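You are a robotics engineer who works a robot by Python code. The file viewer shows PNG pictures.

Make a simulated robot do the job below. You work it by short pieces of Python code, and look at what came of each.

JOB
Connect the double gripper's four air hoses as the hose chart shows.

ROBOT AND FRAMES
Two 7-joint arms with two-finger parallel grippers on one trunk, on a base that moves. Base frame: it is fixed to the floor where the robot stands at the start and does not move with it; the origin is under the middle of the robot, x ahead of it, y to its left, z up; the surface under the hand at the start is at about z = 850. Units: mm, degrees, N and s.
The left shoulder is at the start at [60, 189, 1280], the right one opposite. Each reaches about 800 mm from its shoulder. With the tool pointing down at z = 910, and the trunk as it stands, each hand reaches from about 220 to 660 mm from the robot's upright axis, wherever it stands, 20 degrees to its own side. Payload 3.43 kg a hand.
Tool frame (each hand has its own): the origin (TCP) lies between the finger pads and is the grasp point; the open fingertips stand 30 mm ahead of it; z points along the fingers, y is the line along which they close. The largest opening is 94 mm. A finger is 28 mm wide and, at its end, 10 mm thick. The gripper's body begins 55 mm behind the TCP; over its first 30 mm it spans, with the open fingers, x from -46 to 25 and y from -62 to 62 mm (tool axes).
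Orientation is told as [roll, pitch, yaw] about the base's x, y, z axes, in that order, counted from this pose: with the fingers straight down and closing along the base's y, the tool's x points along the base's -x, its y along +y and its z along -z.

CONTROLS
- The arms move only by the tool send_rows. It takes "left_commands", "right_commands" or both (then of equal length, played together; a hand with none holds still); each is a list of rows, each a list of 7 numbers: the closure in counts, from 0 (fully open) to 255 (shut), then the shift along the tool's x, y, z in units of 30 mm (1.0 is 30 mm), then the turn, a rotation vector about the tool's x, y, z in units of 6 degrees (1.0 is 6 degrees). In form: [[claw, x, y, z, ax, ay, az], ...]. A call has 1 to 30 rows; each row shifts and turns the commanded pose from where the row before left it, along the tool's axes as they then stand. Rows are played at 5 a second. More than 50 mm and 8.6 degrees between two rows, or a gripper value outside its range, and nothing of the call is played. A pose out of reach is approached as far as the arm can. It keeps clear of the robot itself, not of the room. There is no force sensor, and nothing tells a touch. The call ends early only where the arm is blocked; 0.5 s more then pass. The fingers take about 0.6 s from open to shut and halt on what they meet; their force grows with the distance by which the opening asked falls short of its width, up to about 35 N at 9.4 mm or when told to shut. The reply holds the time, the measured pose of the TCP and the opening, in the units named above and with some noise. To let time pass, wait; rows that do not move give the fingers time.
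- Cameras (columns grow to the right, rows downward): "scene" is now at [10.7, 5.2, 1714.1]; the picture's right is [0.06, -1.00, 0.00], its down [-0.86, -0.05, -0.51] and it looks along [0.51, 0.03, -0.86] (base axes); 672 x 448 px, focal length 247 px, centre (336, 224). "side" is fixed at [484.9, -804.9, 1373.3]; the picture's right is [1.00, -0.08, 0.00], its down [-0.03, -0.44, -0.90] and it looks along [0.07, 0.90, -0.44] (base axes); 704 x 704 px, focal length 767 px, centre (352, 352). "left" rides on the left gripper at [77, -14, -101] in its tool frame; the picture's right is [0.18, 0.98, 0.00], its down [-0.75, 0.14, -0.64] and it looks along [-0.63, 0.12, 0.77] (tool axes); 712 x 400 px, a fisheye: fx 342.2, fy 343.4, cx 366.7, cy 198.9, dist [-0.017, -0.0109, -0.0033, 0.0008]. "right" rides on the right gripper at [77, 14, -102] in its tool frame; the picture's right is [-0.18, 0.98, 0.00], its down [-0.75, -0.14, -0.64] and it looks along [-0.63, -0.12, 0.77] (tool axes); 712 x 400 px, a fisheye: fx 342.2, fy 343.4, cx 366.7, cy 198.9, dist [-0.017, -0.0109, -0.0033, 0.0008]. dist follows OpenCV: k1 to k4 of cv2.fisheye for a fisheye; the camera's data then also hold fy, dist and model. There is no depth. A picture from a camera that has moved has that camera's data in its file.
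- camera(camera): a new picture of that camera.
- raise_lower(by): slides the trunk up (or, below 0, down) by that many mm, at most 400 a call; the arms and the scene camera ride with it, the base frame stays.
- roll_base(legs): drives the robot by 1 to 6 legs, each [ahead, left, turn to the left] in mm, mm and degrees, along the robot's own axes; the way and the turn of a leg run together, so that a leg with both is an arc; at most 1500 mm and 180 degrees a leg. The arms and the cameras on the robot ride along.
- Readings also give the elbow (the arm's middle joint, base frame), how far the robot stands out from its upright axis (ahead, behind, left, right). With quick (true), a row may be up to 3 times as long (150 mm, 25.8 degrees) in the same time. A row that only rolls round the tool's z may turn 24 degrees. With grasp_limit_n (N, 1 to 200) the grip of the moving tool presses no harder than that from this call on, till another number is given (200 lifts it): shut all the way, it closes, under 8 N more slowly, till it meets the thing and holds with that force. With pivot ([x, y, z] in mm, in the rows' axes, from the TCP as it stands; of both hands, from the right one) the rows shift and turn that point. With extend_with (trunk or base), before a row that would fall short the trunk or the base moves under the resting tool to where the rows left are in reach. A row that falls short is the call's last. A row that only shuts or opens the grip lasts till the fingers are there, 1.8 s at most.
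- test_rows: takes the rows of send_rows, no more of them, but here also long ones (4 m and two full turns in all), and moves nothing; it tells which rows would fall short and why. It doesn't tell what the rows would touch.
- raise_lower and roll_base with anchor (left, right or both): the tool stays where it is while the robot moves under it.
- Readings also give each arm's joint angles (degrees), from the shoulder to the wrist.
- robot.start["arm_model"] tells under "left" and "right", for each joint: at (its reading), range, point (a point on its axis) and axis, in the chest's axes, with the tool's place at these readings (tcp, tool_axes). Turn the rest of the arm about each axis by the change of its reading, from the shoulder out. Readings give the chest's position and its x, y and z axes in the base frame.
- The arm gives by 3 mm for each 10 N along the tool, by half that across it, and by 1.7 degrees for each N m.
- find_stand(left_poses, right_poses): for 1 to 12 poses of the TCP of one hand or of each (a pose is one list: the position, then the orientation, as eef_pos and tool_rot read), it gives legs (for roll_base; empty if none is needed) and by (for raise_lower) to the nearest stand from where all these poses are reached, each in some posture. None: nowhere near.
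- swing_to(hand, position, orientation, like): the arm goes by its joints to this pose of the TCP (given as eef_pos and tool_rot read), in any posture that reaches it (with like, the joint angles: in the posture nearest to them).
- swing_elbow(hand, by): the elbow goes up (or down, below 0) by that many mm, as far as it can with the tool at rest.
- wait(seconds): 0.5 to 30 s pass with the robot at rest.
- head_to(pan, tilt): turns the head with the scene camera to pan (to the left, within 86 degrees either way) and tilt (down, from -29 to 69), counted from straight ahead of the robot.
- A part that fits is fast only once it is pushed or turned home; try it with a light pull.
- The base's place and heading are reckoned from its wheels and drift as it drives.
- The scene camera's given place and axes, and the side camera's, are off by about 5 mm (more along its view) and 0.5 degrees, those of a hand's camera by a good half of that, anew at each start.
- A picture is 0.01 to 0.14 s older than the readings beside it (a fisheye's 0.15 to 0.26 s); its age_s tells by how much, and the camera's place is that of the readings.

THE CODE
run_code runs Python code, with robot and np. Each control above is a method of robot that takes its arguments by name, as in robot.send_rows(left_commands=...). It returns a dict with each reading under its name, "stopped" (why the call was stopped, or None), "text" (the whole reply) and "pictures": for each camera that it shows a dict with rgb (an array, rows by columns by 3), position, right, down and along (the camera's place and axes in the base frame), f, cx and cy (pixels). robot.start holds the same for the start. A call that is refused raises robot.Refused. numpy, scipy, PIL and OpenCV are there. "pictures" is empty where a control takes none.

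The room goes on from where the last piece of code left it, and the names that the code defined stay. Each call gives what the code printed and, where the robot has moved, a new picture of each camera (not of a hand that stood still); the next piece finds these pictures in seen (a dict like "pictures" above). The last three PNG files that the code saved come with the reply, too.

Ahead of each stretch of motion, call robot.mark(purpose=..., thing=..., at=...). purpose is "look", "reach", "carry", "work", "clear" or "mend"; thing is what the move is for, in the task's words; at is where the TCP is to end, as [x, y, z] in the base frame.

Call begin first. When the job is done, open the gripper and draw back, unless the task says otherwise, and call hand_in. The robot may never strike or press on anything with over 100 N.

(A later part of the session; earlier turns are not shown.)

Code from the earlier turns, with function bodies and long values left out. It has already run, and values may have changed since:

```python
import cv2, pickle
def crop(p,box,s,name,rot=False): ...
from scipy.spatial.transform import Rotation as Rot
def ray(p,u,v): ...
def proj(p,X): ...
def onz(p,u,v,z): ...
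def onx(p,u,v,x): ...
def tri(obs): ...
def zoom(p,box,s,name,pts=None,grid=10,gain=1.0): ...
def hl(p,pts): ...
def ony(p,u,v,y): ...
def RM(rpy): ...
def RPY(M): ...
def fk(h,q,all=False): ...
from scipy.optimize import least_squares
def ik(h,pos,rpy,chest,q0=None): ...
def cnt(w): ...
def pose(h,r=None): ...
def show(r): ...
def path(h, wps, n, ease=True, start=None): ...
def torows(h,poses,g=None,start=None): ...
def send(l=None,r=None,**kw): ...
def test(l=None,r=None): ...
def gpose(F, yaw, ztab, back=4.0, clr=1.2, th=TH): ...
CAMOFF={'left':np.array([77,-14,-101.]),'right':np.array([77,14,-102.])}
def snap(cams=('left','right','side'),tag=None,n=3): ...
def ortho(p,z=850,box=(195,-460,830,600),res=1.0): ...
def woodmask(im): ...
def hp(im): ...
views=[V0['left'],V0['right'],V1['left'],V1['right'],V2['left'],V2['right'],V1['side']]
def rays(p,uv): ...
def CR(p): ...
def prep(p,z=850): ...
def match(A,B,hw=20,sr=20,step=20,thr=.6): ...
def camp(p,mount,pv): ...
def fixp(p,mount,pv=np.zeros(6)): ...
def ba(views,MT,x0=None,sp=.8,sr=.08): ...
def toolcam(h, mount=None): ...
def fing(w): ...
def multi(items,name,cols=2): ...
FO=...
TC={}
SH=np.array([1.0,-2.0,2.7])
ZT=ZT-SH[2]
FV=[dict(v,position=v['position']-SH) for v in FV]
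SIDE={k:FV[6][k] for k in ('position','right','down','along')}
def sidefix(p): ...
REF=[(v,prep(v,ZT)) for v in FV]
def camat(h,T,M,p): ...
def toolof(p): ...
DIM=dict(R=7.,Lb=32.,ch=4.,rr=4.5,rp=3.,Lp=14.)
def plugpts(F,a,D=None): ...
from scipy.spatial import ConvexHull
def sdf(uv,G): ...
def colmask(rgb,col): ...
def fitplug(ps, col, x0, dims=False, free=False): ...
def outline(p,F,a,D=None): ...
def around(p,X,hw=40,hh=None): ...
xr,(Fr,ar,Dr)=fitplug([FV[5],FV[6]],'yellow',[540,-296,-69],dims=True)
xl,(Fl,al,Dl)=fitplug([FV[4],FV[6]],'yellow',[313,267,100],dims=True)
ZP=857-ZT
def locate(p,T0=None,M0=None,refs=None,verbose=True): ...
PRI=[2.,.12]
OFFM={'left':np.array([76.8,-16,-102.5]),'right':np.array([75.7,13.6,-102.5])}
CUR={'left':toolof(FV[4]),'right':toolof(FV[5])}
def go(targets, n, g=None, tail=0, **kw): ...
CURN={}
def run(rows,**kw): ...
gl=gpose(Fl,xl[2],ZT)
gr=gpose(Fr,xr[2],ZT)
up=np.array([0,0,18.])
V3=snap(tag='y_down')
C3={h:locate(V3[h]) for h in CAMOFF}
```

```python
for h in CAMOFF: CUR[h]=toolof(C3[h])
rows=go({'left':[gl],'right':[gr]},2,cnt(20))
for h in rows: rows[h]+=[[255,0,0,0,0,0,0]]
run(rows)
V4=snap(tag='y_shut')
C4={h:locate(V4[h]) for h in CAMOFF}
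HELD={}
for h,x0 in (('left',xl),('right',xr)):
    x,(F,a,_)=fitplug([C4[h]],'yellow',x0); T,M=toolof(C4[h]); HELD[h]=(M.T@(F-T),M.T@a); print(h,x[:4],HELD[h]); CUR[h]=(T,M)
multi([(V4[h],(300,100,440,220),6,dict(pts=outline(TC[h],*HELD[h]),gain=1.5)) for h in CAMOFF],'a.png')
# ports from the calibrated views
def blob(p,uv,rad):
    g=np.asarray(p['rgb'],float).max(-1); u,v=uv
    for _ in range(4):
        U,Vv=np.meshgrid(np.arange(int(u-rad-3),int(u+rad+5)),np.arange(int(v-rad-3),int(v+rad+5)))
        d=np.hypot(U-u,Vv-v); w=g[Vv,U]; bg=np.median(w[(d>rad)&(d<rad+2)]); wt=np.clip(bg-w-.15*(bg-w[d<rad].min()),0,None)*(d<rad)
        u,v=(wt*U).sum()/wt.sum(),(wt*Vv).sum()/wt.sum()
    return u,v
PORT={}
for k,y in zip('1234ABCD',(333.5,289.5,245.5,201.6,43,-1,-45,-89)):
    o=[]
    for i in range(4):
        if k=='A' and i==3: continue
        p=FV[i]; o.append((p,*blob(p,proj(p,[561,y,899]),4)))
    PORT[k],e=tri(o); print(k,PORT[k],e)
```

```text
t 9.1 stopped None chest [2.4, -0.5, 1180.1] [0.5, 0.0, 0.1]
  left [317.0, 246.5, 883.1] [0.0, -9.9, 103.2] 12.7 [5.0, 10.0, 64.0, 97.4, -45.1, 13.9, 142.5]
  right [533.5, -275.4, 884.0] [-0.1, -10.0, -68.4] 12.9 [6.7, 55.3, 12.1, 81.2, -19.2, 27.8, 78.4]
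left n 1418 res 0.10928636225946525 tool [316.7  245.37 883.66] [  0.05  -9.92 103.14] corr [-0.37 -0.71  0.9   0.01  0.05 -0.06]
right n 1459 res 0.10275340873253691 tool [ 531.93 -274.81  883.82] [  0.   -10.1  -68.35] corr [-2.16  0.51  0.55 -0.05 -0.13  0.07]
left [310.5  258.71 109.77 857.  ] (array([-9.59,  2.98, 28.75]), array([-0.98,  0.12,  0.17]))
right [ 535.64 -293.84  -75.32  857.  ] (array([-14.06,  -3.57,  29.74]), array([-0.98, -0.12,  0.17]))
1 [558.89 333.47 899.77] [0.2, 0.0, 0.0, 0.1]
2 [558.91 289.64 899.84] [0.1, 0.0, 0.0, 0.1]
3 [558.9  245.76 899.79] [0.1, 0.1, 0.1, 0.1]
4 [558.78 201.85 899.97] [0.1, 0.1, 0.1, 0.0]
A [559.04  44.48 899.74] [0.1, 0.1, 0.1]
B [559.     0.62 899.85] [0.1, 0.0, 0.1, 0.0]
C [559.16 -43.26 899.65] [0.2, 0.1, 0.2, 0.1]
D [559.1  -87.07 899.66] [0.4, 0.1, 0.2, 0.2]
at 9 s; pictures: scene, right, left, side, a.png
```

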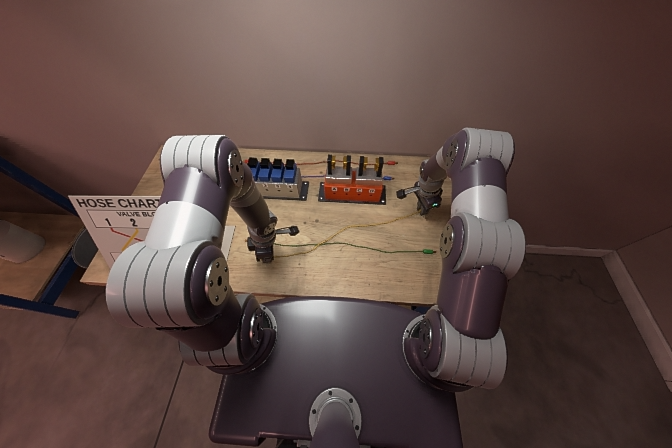

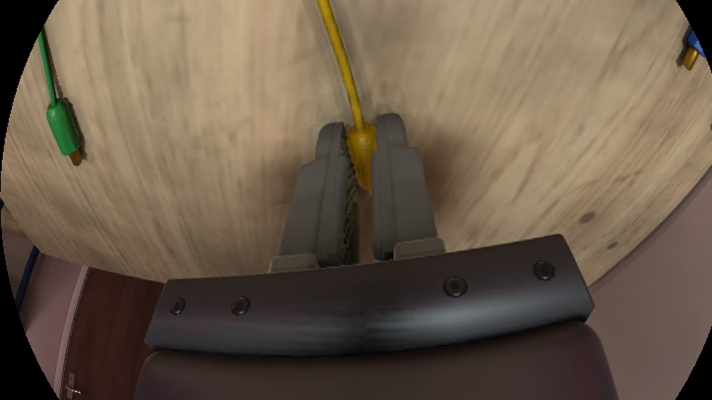

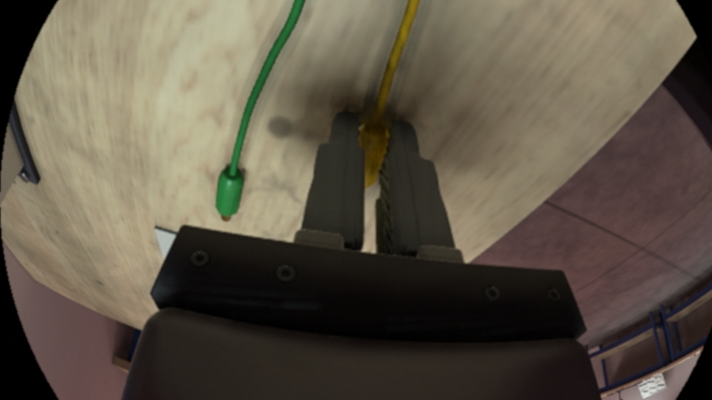

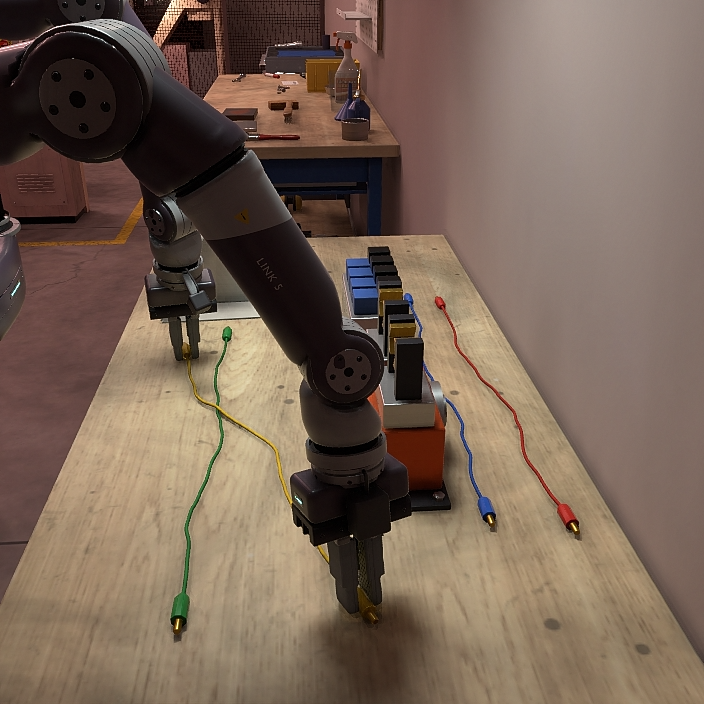

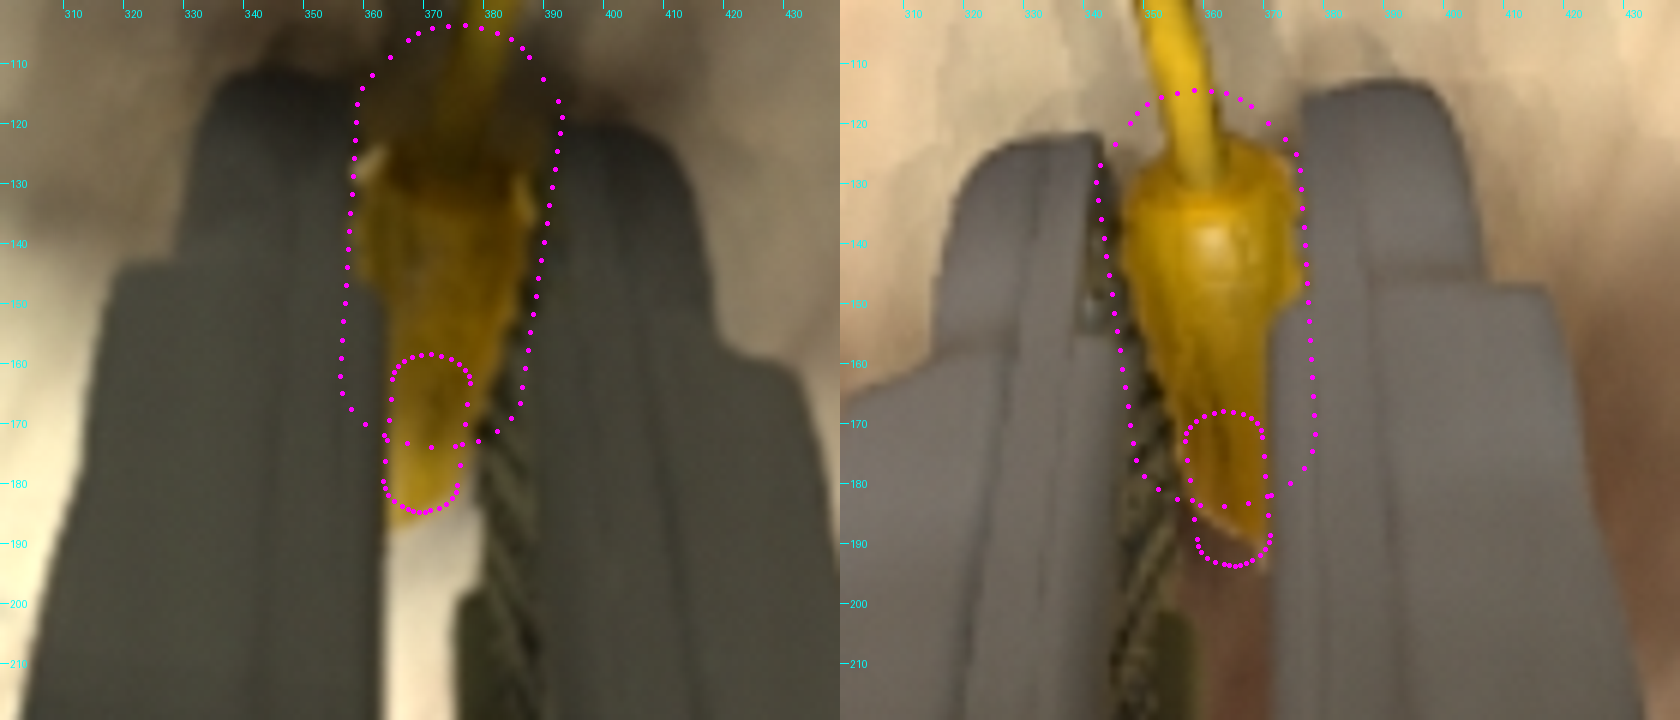

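```python
def held_from(c,F,a):
    T,M=toolof(c); f=M.T@(F-T); b=M.T@a; print('raw',f,b); f[1]=0; b[1]=0; return f,b/np.linalg.norm(b)
HELD={'left':held_from(C4['left'],Fl,al),'right':held_from(C4['right'],Fr,ar)}
multi([(V4[h],(300,100,440,220),6,dict(pts=outline(TC[h],*HELD[h]),gain=1.5)) for h in CAMOFF],'a.png')
def portpose(h,k,gap):
    # gap: from the body's front face to the block's face (13 = pin tip touches)
    f,b=HELD[h]; th=np.degrees(np.arctan2(b[2],-b[0])); M=RM([0,-th,0])
    return PORT[k]-np.array([gap,0,0])-M@f,M
pl=portpose('left','2',25); pr=portpose('right','A',25); print(pl[0],RPY(pl[1]),pr[0],RPY(pr[1]))
robot.mark(purpose='carry',thing='yellow hose to ports 2 and A',at=pl[0].tolist())
rows=go({'left':[(CUR['left'][0]+[8,0,35],[0,-10,98],2),([410,275,945],[0,-10,45],6),(pl[0]+[-22,0,4],pl[1],5),(*pl,1.5)],
         'right':[(CUR['right'][0]+[-15,12,35],[0,-10,-66],2),([470,-120,945],[0,-10,-35],6),(pr[0]+[-22,-8,4],pr[1],5),(*pr,1.5)]},22)
test(rows['left'],rows['right'])
```

```text
raw [-18.47   0.47  30.17] [-0.99  0.    0.17]
raw [-18.47   0.9   30.67] [-0.98 -0.01  0.18]
[510.51 289.64 926.37] [ 0.   -9.92  0.  ] [510.48  44.48 926.7 ] [  0.  -10.1   0. ]
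every row is in reach
at 9 s; pictures: scene, side, a.png
```

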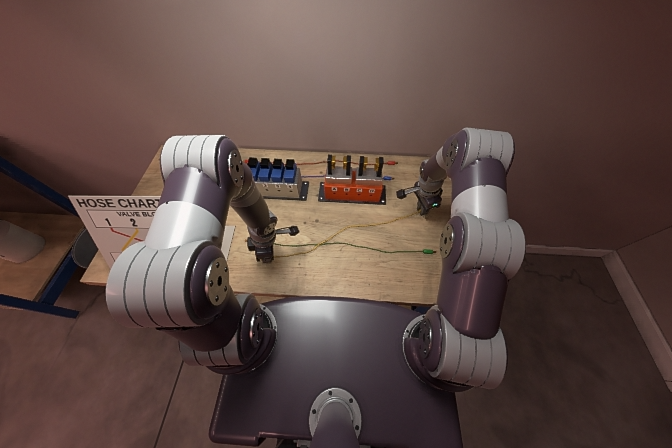

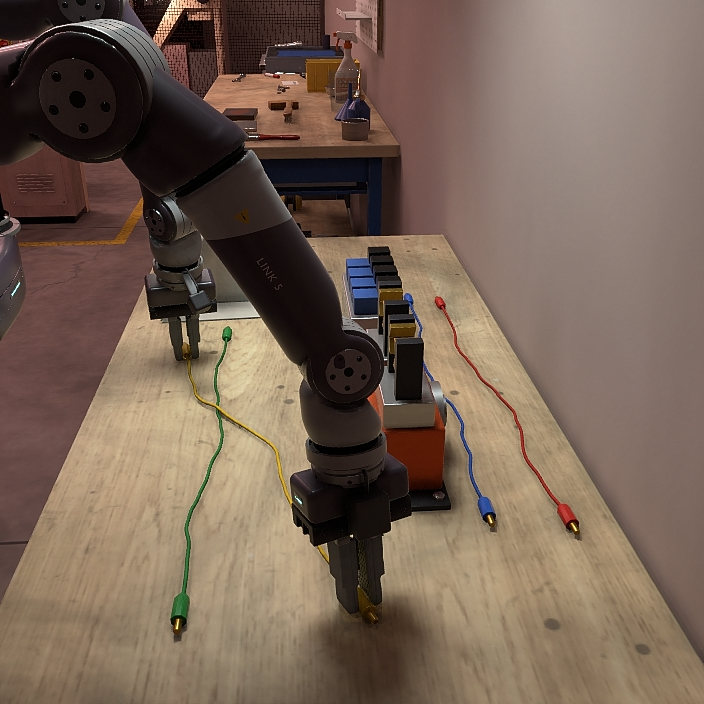

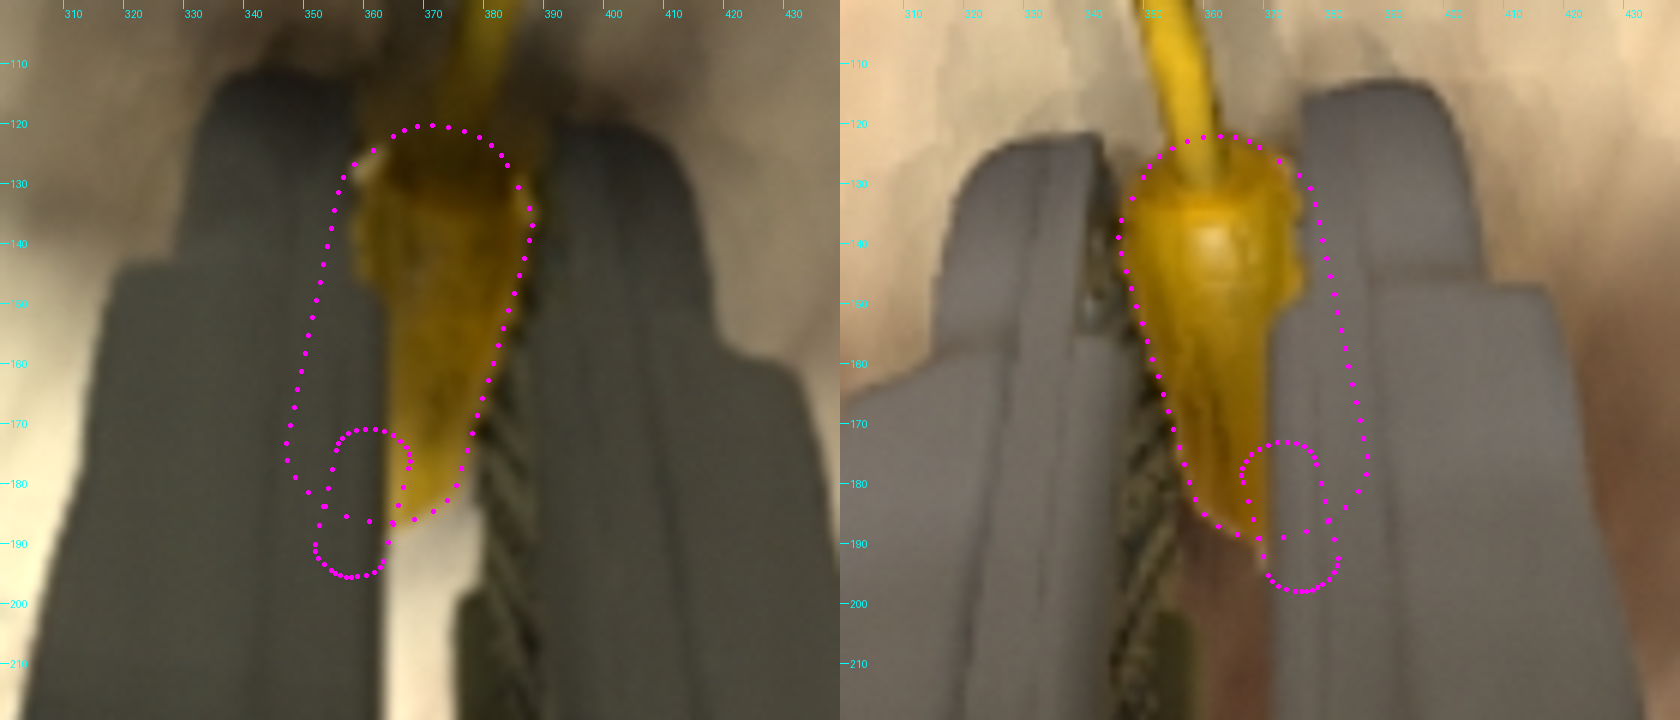

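```python
run(rows)
V5=snap(tag='y_port')
C5={h:locate(V5[h]) for h in CAMOFF}
def circ(k,r=3.5,n=16):
    t=np.linspace(0,2*np.pi,n,endpoint=False); return PORT[k]+r*np.stack([0*t,np.cos(t),np.sin(t)],1)
def plugw(h,c):
    T,M=toolof(c); return T+M@HELD[h][0],M@HELD[h][1]
def view(C,V,name='a.png'):
    its=[]; PW={h:plugw(h,C[h]) for h in C}
    for h in C:
        F,a=PW[h]; print(h,'front',F,'tip',F+13*a,a)
        its.append((V[h],(230,100,510,250),3,dict(gain=1.4,grid=20,pts=np.vstack([outline(C[h],F,a)]+[proj(C[h],circ(k)) for k in PORT]))))
    multi(its,name)
    return PW
PW=view(C5,V5)
sd=sidefix(V5['side'])
multi([(sd,around(sd,PW[h][0],40,30),10,dict(gain=1.5,pts=outline(sd,*PW[h]))) for h in CAMOFF]+[(C5[o],around(C5[o],PW[h][0],40,30),10,dict(gain=1.5,pts=outline(C5[o],*PW[h]))) for h,o in (('left','right'),('right','left'))],'b.png')
```

```text
t 14.4 stopped None chest [2.7, 1.4, 1181.8] [0.5, 0.0, 0.1]
  left [513.5, 290.2, 924.4] [0.0, -10.5, 0.2] 12.7 [13.6, 52.8, -3.0, 103.1, 8.1, 17.1, -20.9]
  right [513.3, 43.5, 929.8] [0.0, -10.3, -0.5] 12.8 [-29.1, 51.8, 9.4, 81.3, -10.6, 28.8, 38.5]
left n 1067 res 0.13198557423418328 tool [509.88 290.34 925.67] [ -0.01 -10.44   0.25] corr [-3.49 -0.27  0.02 -0.01  0.06  0.05]
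right n 1554 res 0.12592325376553928 tool [510.86  43.64 929.35] [ -0.02 -10.33  -0.43] corr [-1.28  0.69  0.25 -0.02 -0.02  0.06]
left front [533.52 290.44 899.35] tip [546.51 290.5  899.46] [1.   0.   0.01]
right front [534.52  43.44 902.48] tip [547.52  43.35 902.53] [ 1.   -0.01  0.  ]
at 14 s; pictures: scene, right, left, side, a.png, b.png
```

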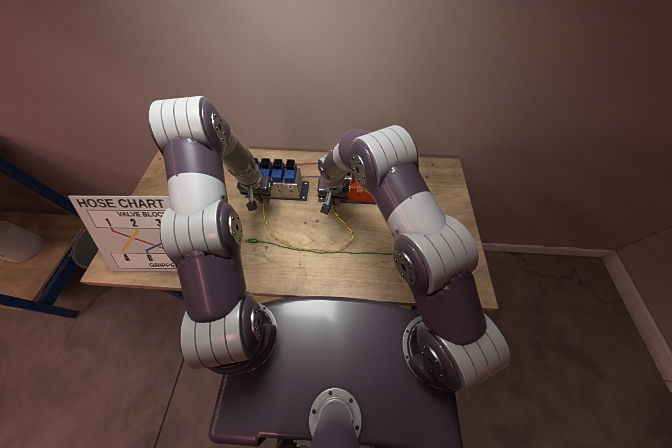

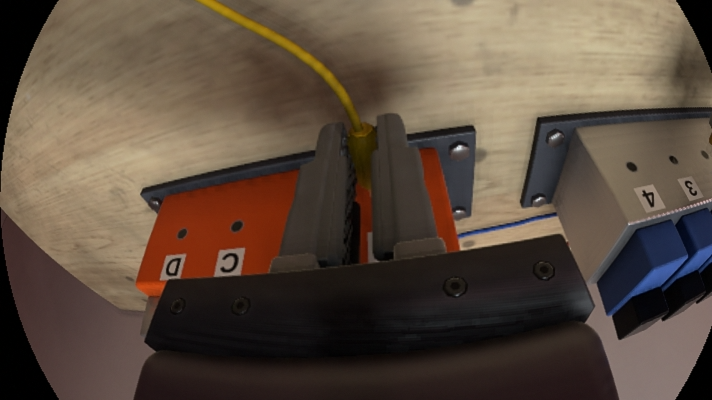

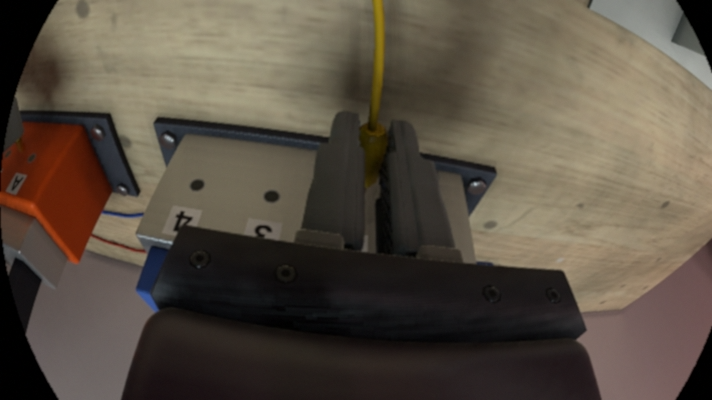

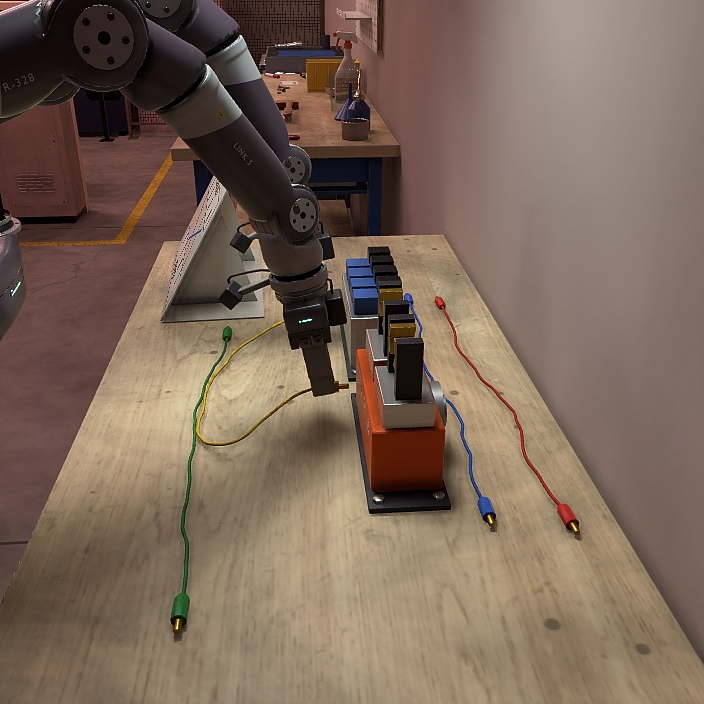

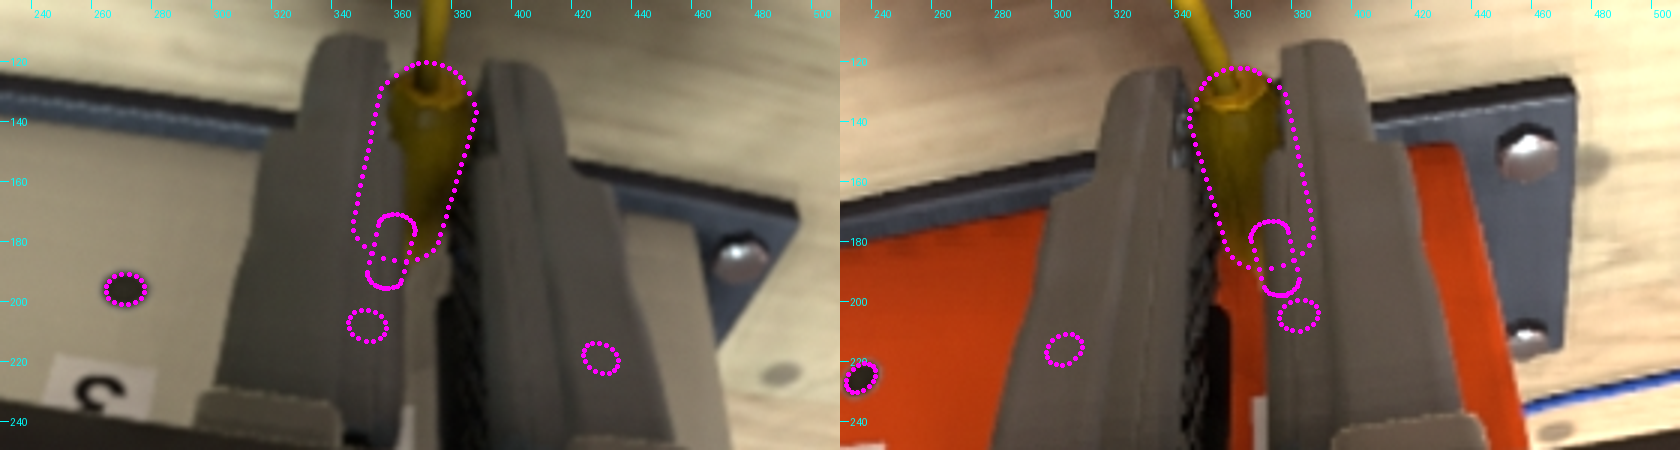

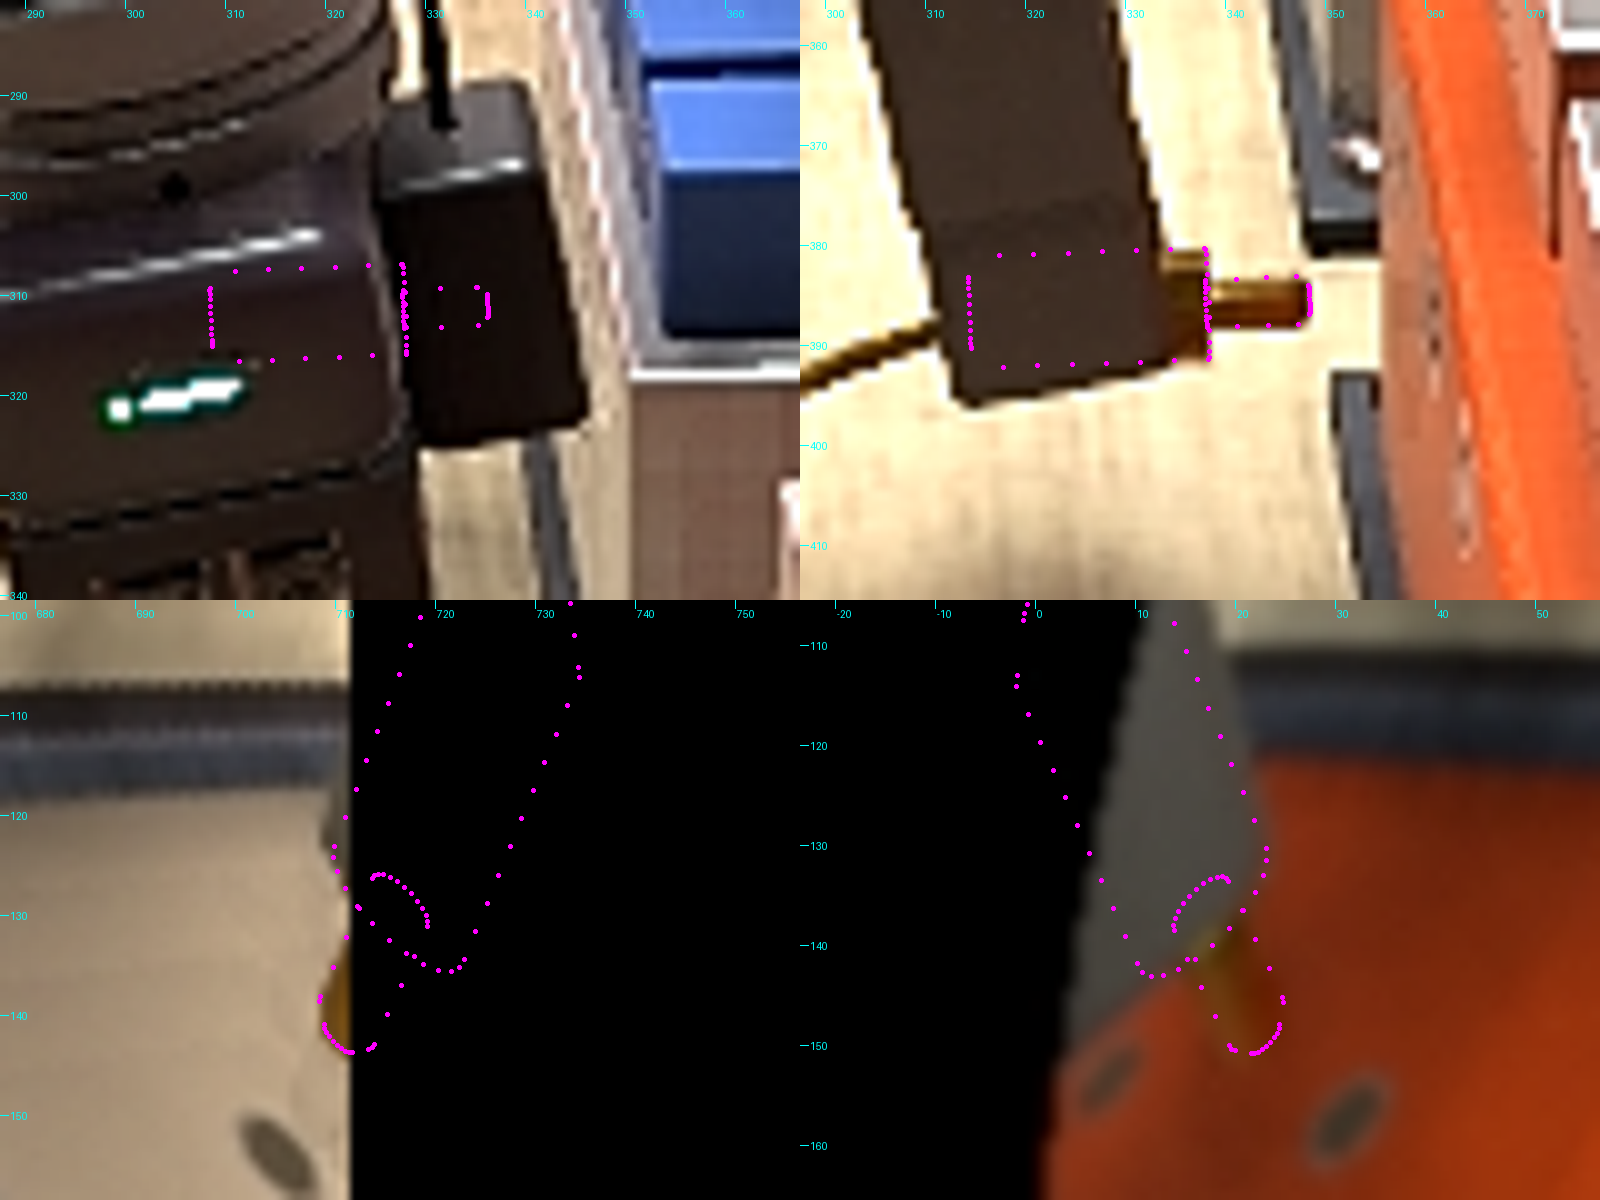

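```python
for h in CAMOFF: CUR[h]=toolof(C5[h])
HELD['right']=(HELD['right'][0]+np.array([0,0,.3]),HELD['right'][1])
TG={'left':'2','right':'A'}
robot.mark(purpose='work',thing='push yellow plugs into ports 2 and A',at=portpose('left','2',0)[0].tolist())
def lineup(gap,hs=None,n=3,mid=None):
    hs=hs or list(TG); t={}
    for h in hs:
        t[h]=[portpose(h,TG[h],gap)]
        if mid is not None: t[h].insert(0,portpose(h,TG[h],mid))
    return run(go(t,n))
def check(tag,hs=None,pics=True):
    global V,C,PW
    hs=hs or list(TG)
    V=snap(tag=tag); C={h:locate(V[h],*CUR[h]) for h in hs}
    for h in hs: CUR[h]=toolof(C[h])
    PW={h:plugw(h,C[h]) for h in hs}
    for h in hs:
        F,a=PW[h]; print(h,TG[h],'gap',round(PORT[TG[h]][0]-F[0],2),'tip off y,z',(F+13*a-PORT[TG[h]])[1:],'axis',a*57.3)
    if pics:
        sd=sidefix(V['side']); its=[]
        for h in hs: its.append((V[h],(300,110,440,215),5,dict(gain=1.5,grid=20,pts=outline(C[h],*PW[h])[::2])))
        for h in hs: its.append((sd,around(sd,PW[h][0],35,26),10,dict(gain=1.5,pts=outline(sd,*PW[h]))))
        if len(hs)==2:
            for h,o in (('left','right'),('right','left')):
                u,v=proj(C[o],PW[h][0])
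                if -10<u<722: its.append((C[o],around(C[o],PW[h][0],35,26),10,dict(gain=1.5,pts=outline(C[o],*PW[h]))))
        multi(its,'a.png')
lineup(15.5,mid=20); check('y15')
```

```text
t 15.5 stopped None chest [2.7, 1.4, 1181.9] [0.5, 0.0, 0.1]
  left [521.0, 289.7, 925.4] [-0.1, -9.8, 0.3] 12.7 [13.5, 54.2, -3.9, 100.3, 6.9, 19.8, -19.4]
  right [520.5, 43.0, 927.3] [0.4, -10.1, 0.4] 12.8 [-28.5, 53.4, 8.7, 79.3, -8.9, 29.7, 35.5]
left n 997 res 0.13678222882218455 tool [518.85 290.54 926.43] [-0.11 -9.78  0.25] corr [-1.16  0.9   0.05 -0.11  0.14  0.24]
right n 1353 res 0.136238033905635 tool [519.08  43.16 926.48] [  0.35 -10.09   0.51] corr [-0.85 -1.32 -0.52  0.34  0.01  0.57]
left 2 gap 16.73 tip off y,z [ 1.   -0.04] axis [57.3   0.24 -0.14]
right A gap 16.35 tip off y,z [-0.79 -0.52] axis [57.3   0.57 -0.01]
at 15 s; pictures: scene, right, left, side, a.png
```

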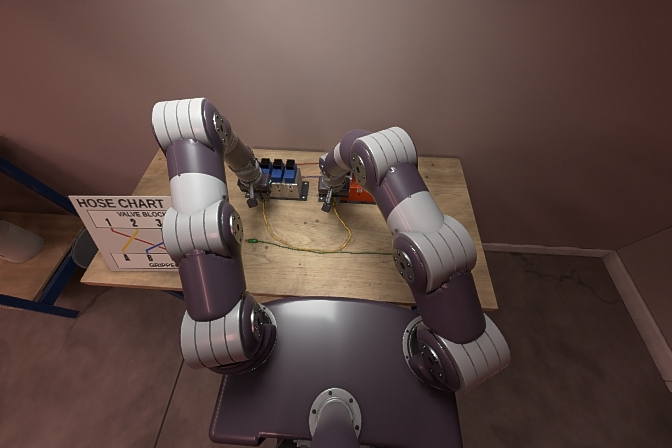

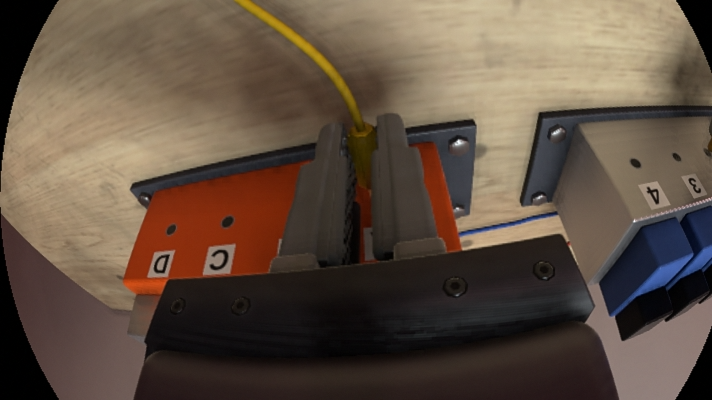

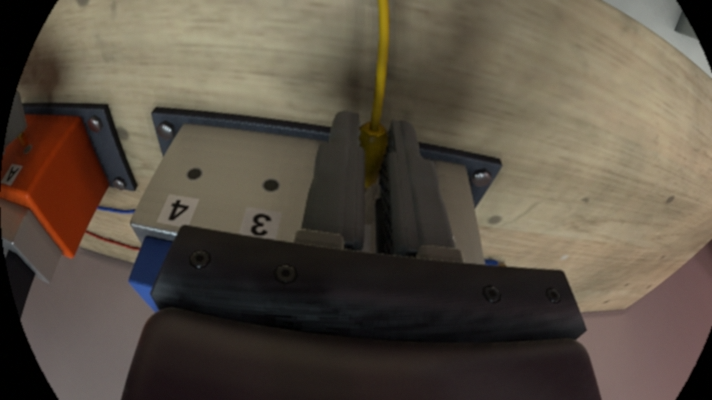

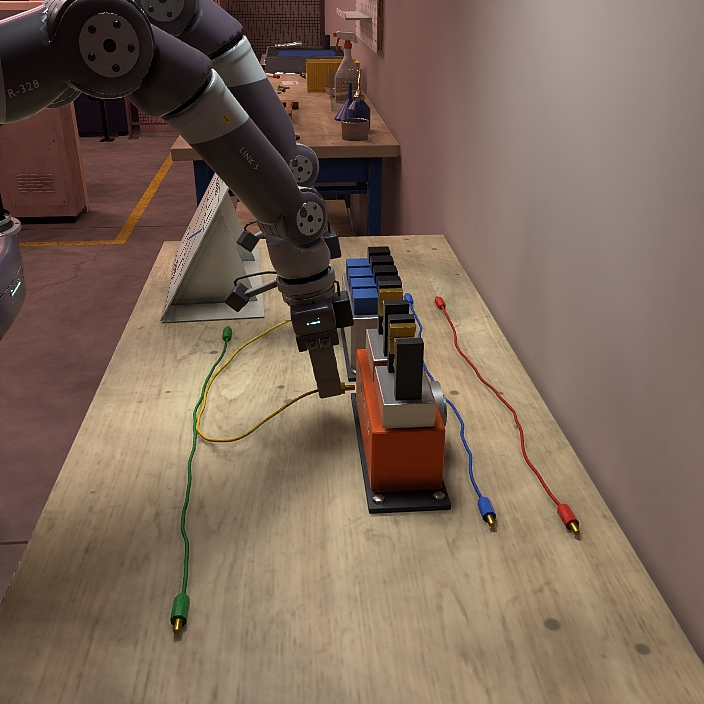

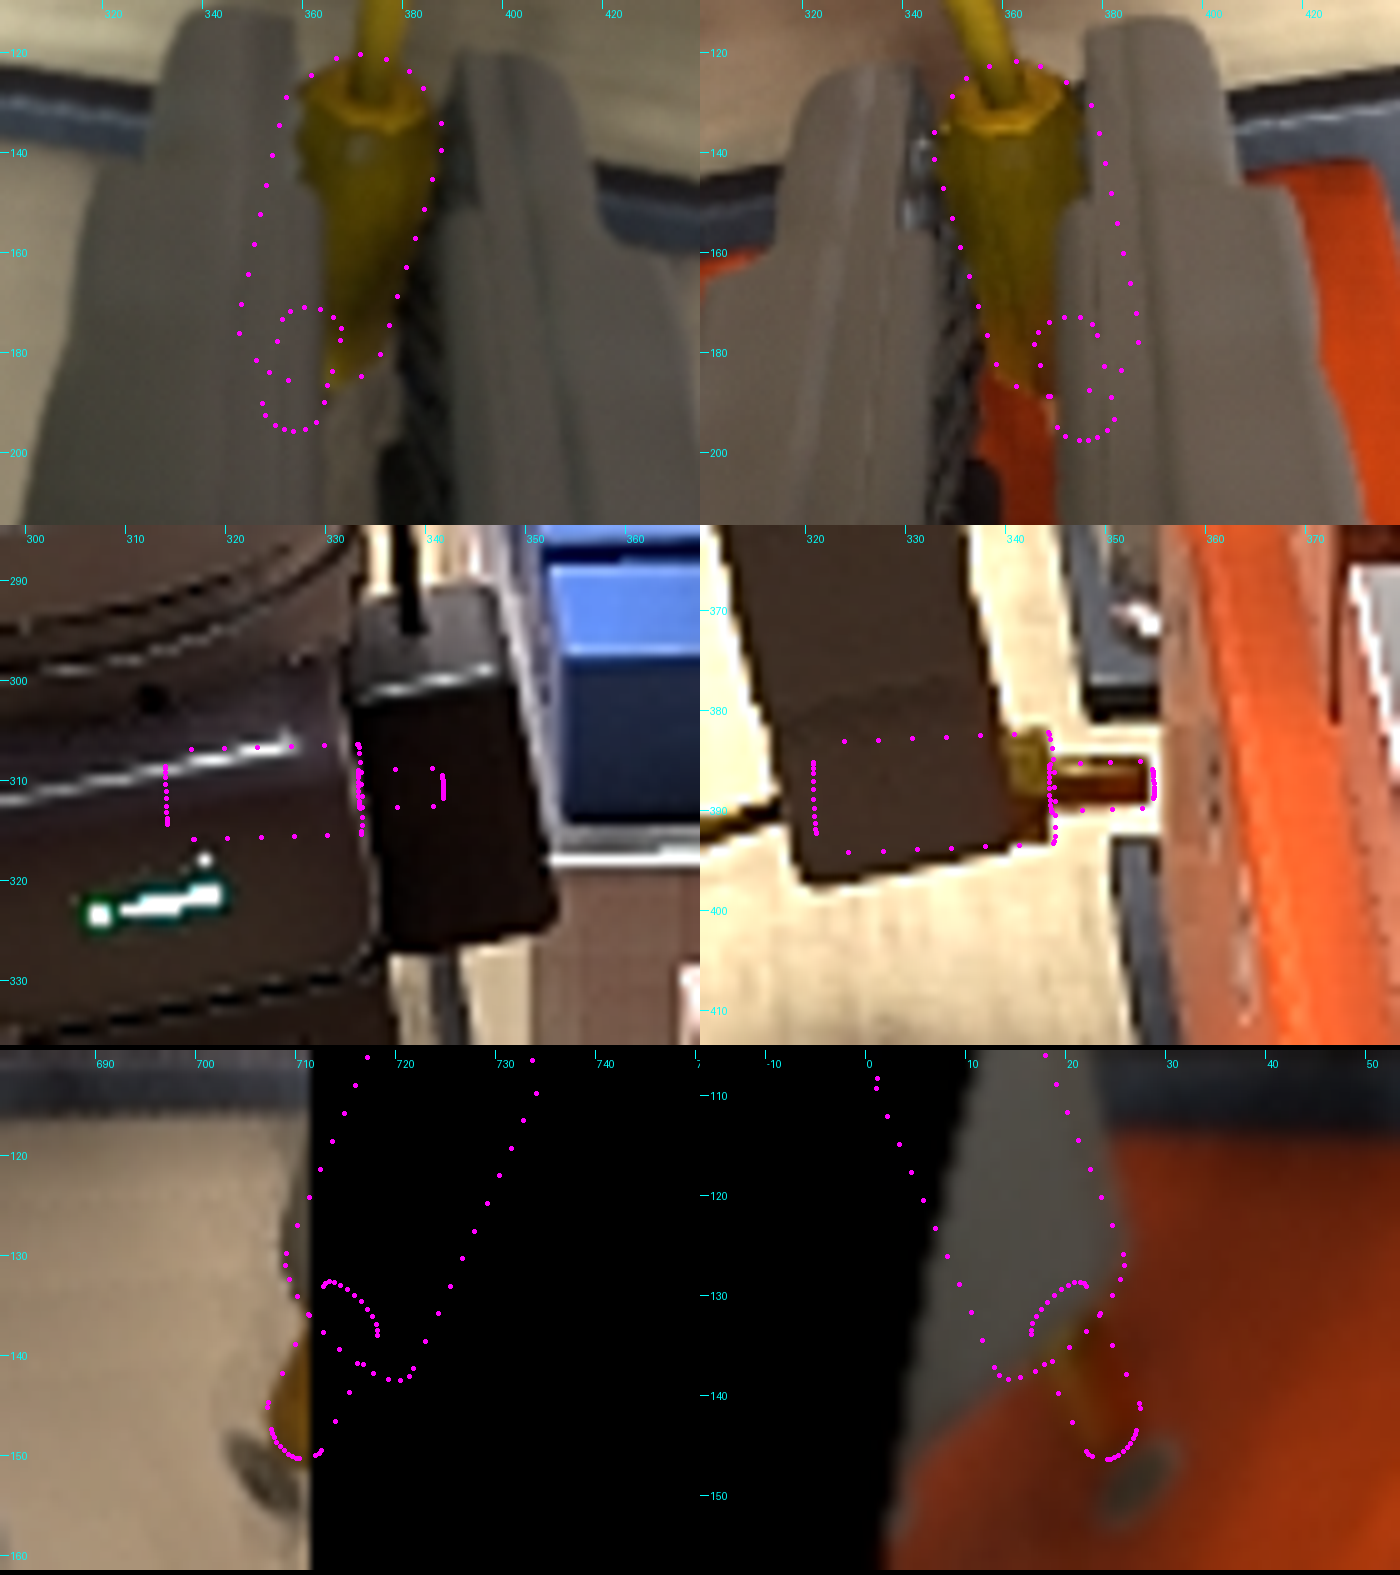

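```python
lineup(6,mid=15,n=4); check('y6')
```

```text
t 16.6 stopped None chest [1.4, 1.9, 1180.9] [0.4, 0.0, 0.1]
  left [529.6, 290.6, 926.2] [0.0, -9.4, -0.2] 12.7 [12.9, 55.7, -4.5, 97.6, 5.7, 22.0, -18.1]
  right [528.3, 45.5, 926.6] [-0.4, -9.5, -0.3] 12.8 [-28.3, 55.8, 7.4, 75.9, -9.0, 32.9, 35.8]
left n 1001 res 0.1334964866672812 tool [526.94 289.35 926.65] [-0.04 -9.38 -0.06] corr [-2.57 -0.29  0.28 -0.04  0.54 -0.07]
right n 1259 res 0.13721928419118828 tool [526.64  44.98 926.7 ] [-0.38 -9.64 -0.26] corr [-2.79  0.51 -0.3  -0.37  0.46 -0.32]
left 2 gap 8.82 tip off y,z [-0.35 -0.07] axis [57.3  -0.07 -0.54]
right A gap 9.01 tip off y,z [ 0.13 -0.59] axis [57.3  -0.32 -0.46]
at 17 s; pictures: scene, right, left, side, a.png
```

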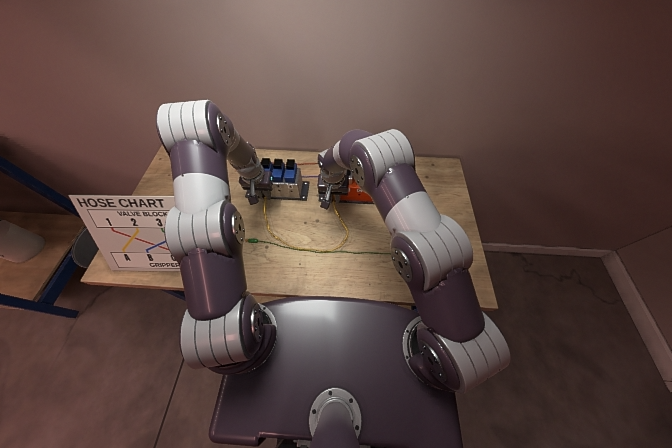

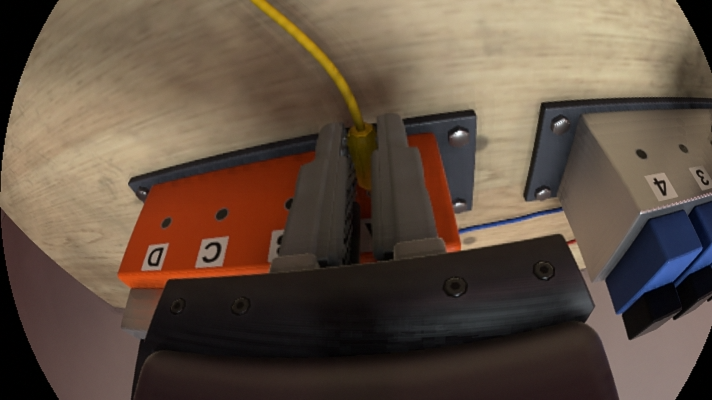

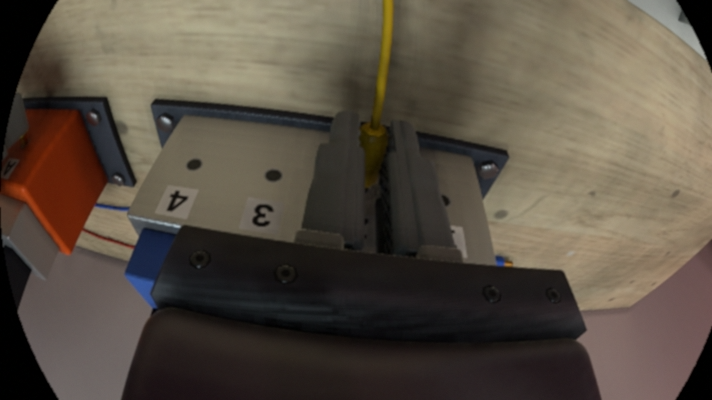

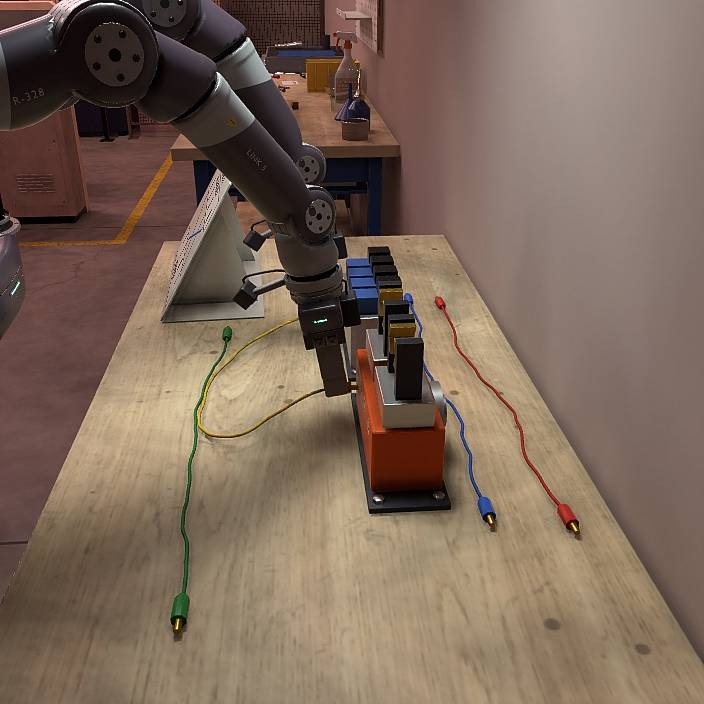

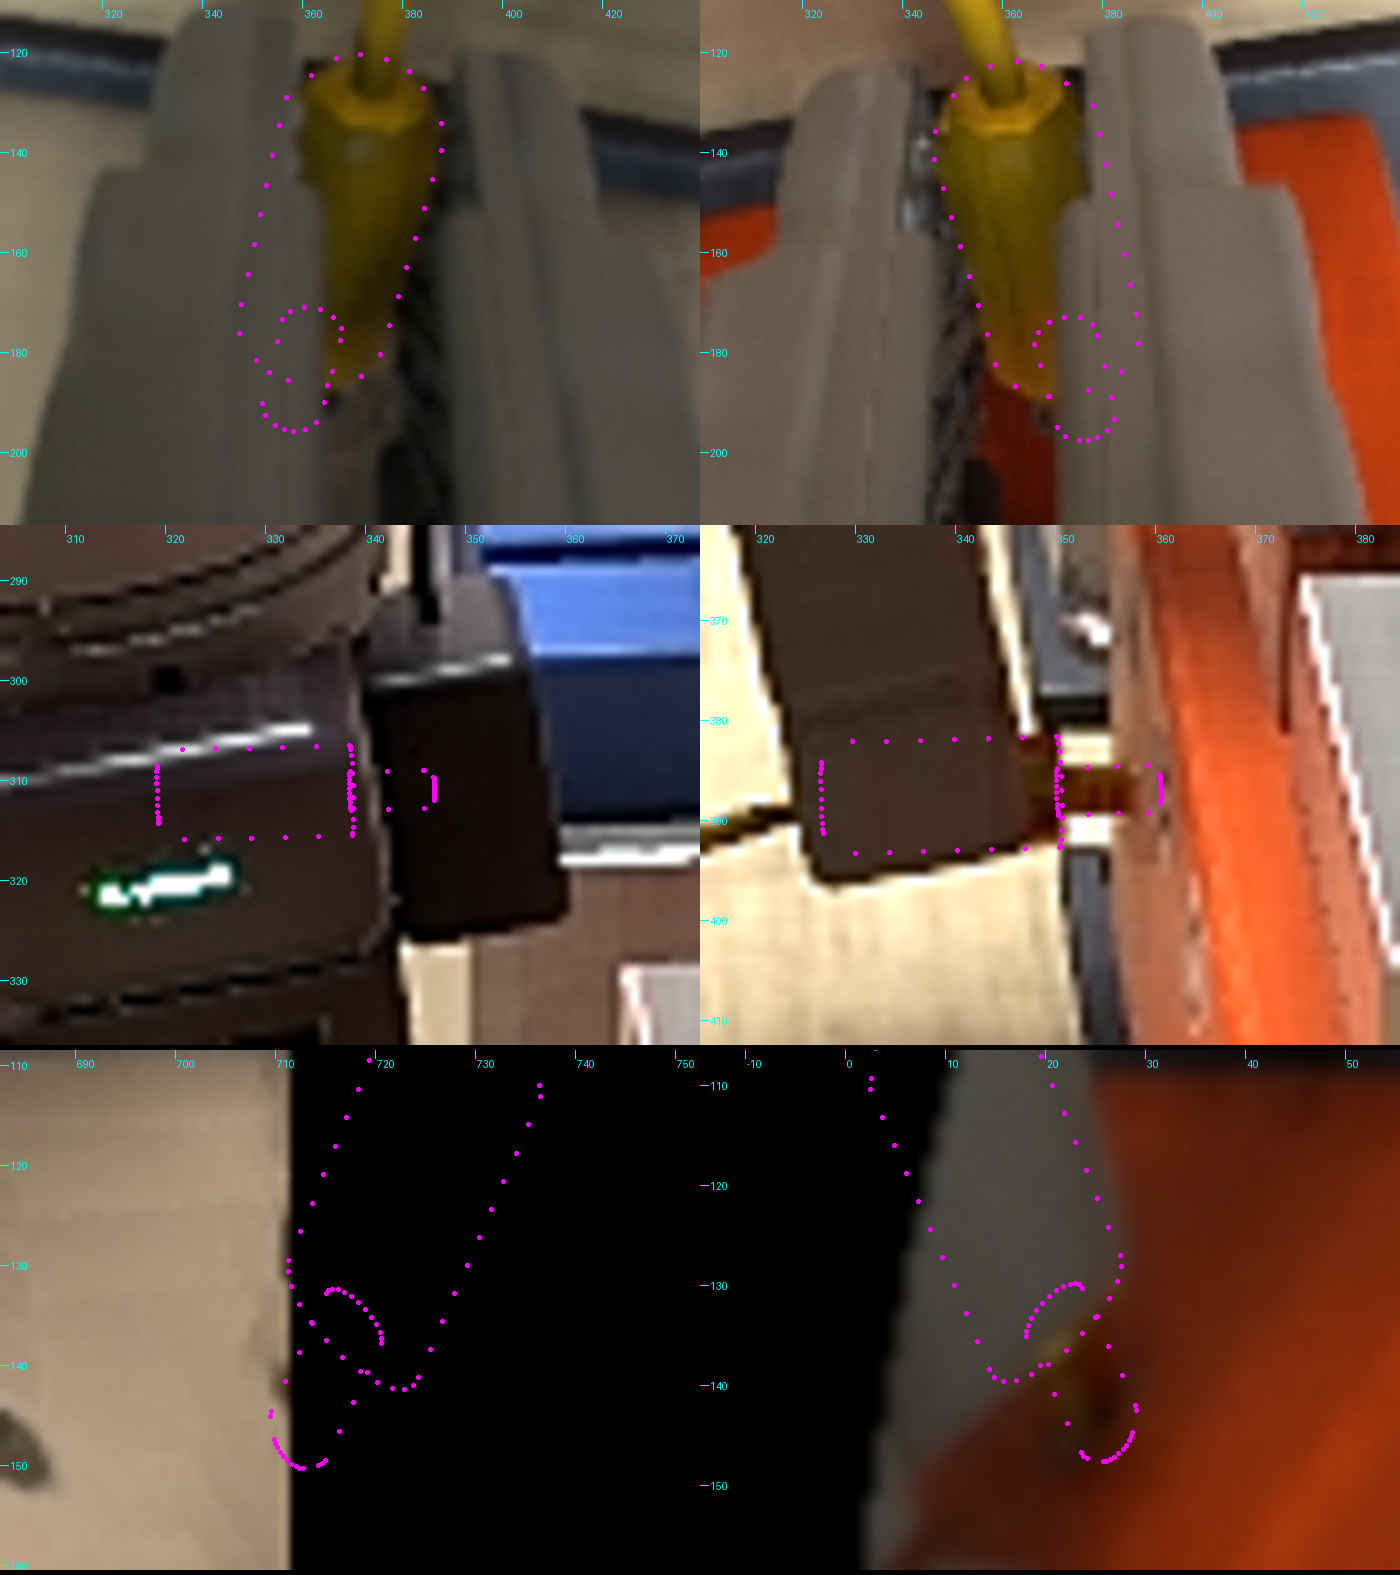

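```python
def shift(d,n=3,g=None):
    return run(go({h:[(CUR[h][0]+np.array(v,float),CUR[h][1])] for h,v in d.items()},n,g))
shift({'left':[10.5,0,0],'right':[10.5,0,0.3]},4); check('y0')
```

```text
t 17.9 stopped None chest [-1.0, 2.5, 1180.9] [0.4, 0.0, 0.1]
  left [537.6, 290.2, 926.7] [0.1, -9.1, 0.0] 12.7 [12.5, 57.3, -5.1, 94.8, 4.3, 24.3, -16.2]
  right [537.1, 44.8, 925.9] [-0.6, -9.3, -0.4] 12.8 [-27.9, 57.9, 6.3, 73.0, -8.4, 35.2, 34.9]
left n 966 res 0.14488195884979954 tool [533.33 289.29 926.95] [-0.05 -8.84  0.07] corr [-4.11 -0.06  0.3  -0.01  0.54  0.12]
right n 1174 res 0.14083765743628232 tool [532.9   45.31 926.84] [-0.66 -9.17 -0.43] corr [-4.24  0.33 -0.17 -0.27  0.47 -0.22]
left 2 gap 2.68 tip off y,z [-0.34 -0.11] axis [57.29  0.06 -1.08]
right A gap 2.97 tip off y,z [ 0.18 -0.75] axis [57.29 -0.54 -0.92]
at 18 s; pictures: scene, right, left, side, a.png
```

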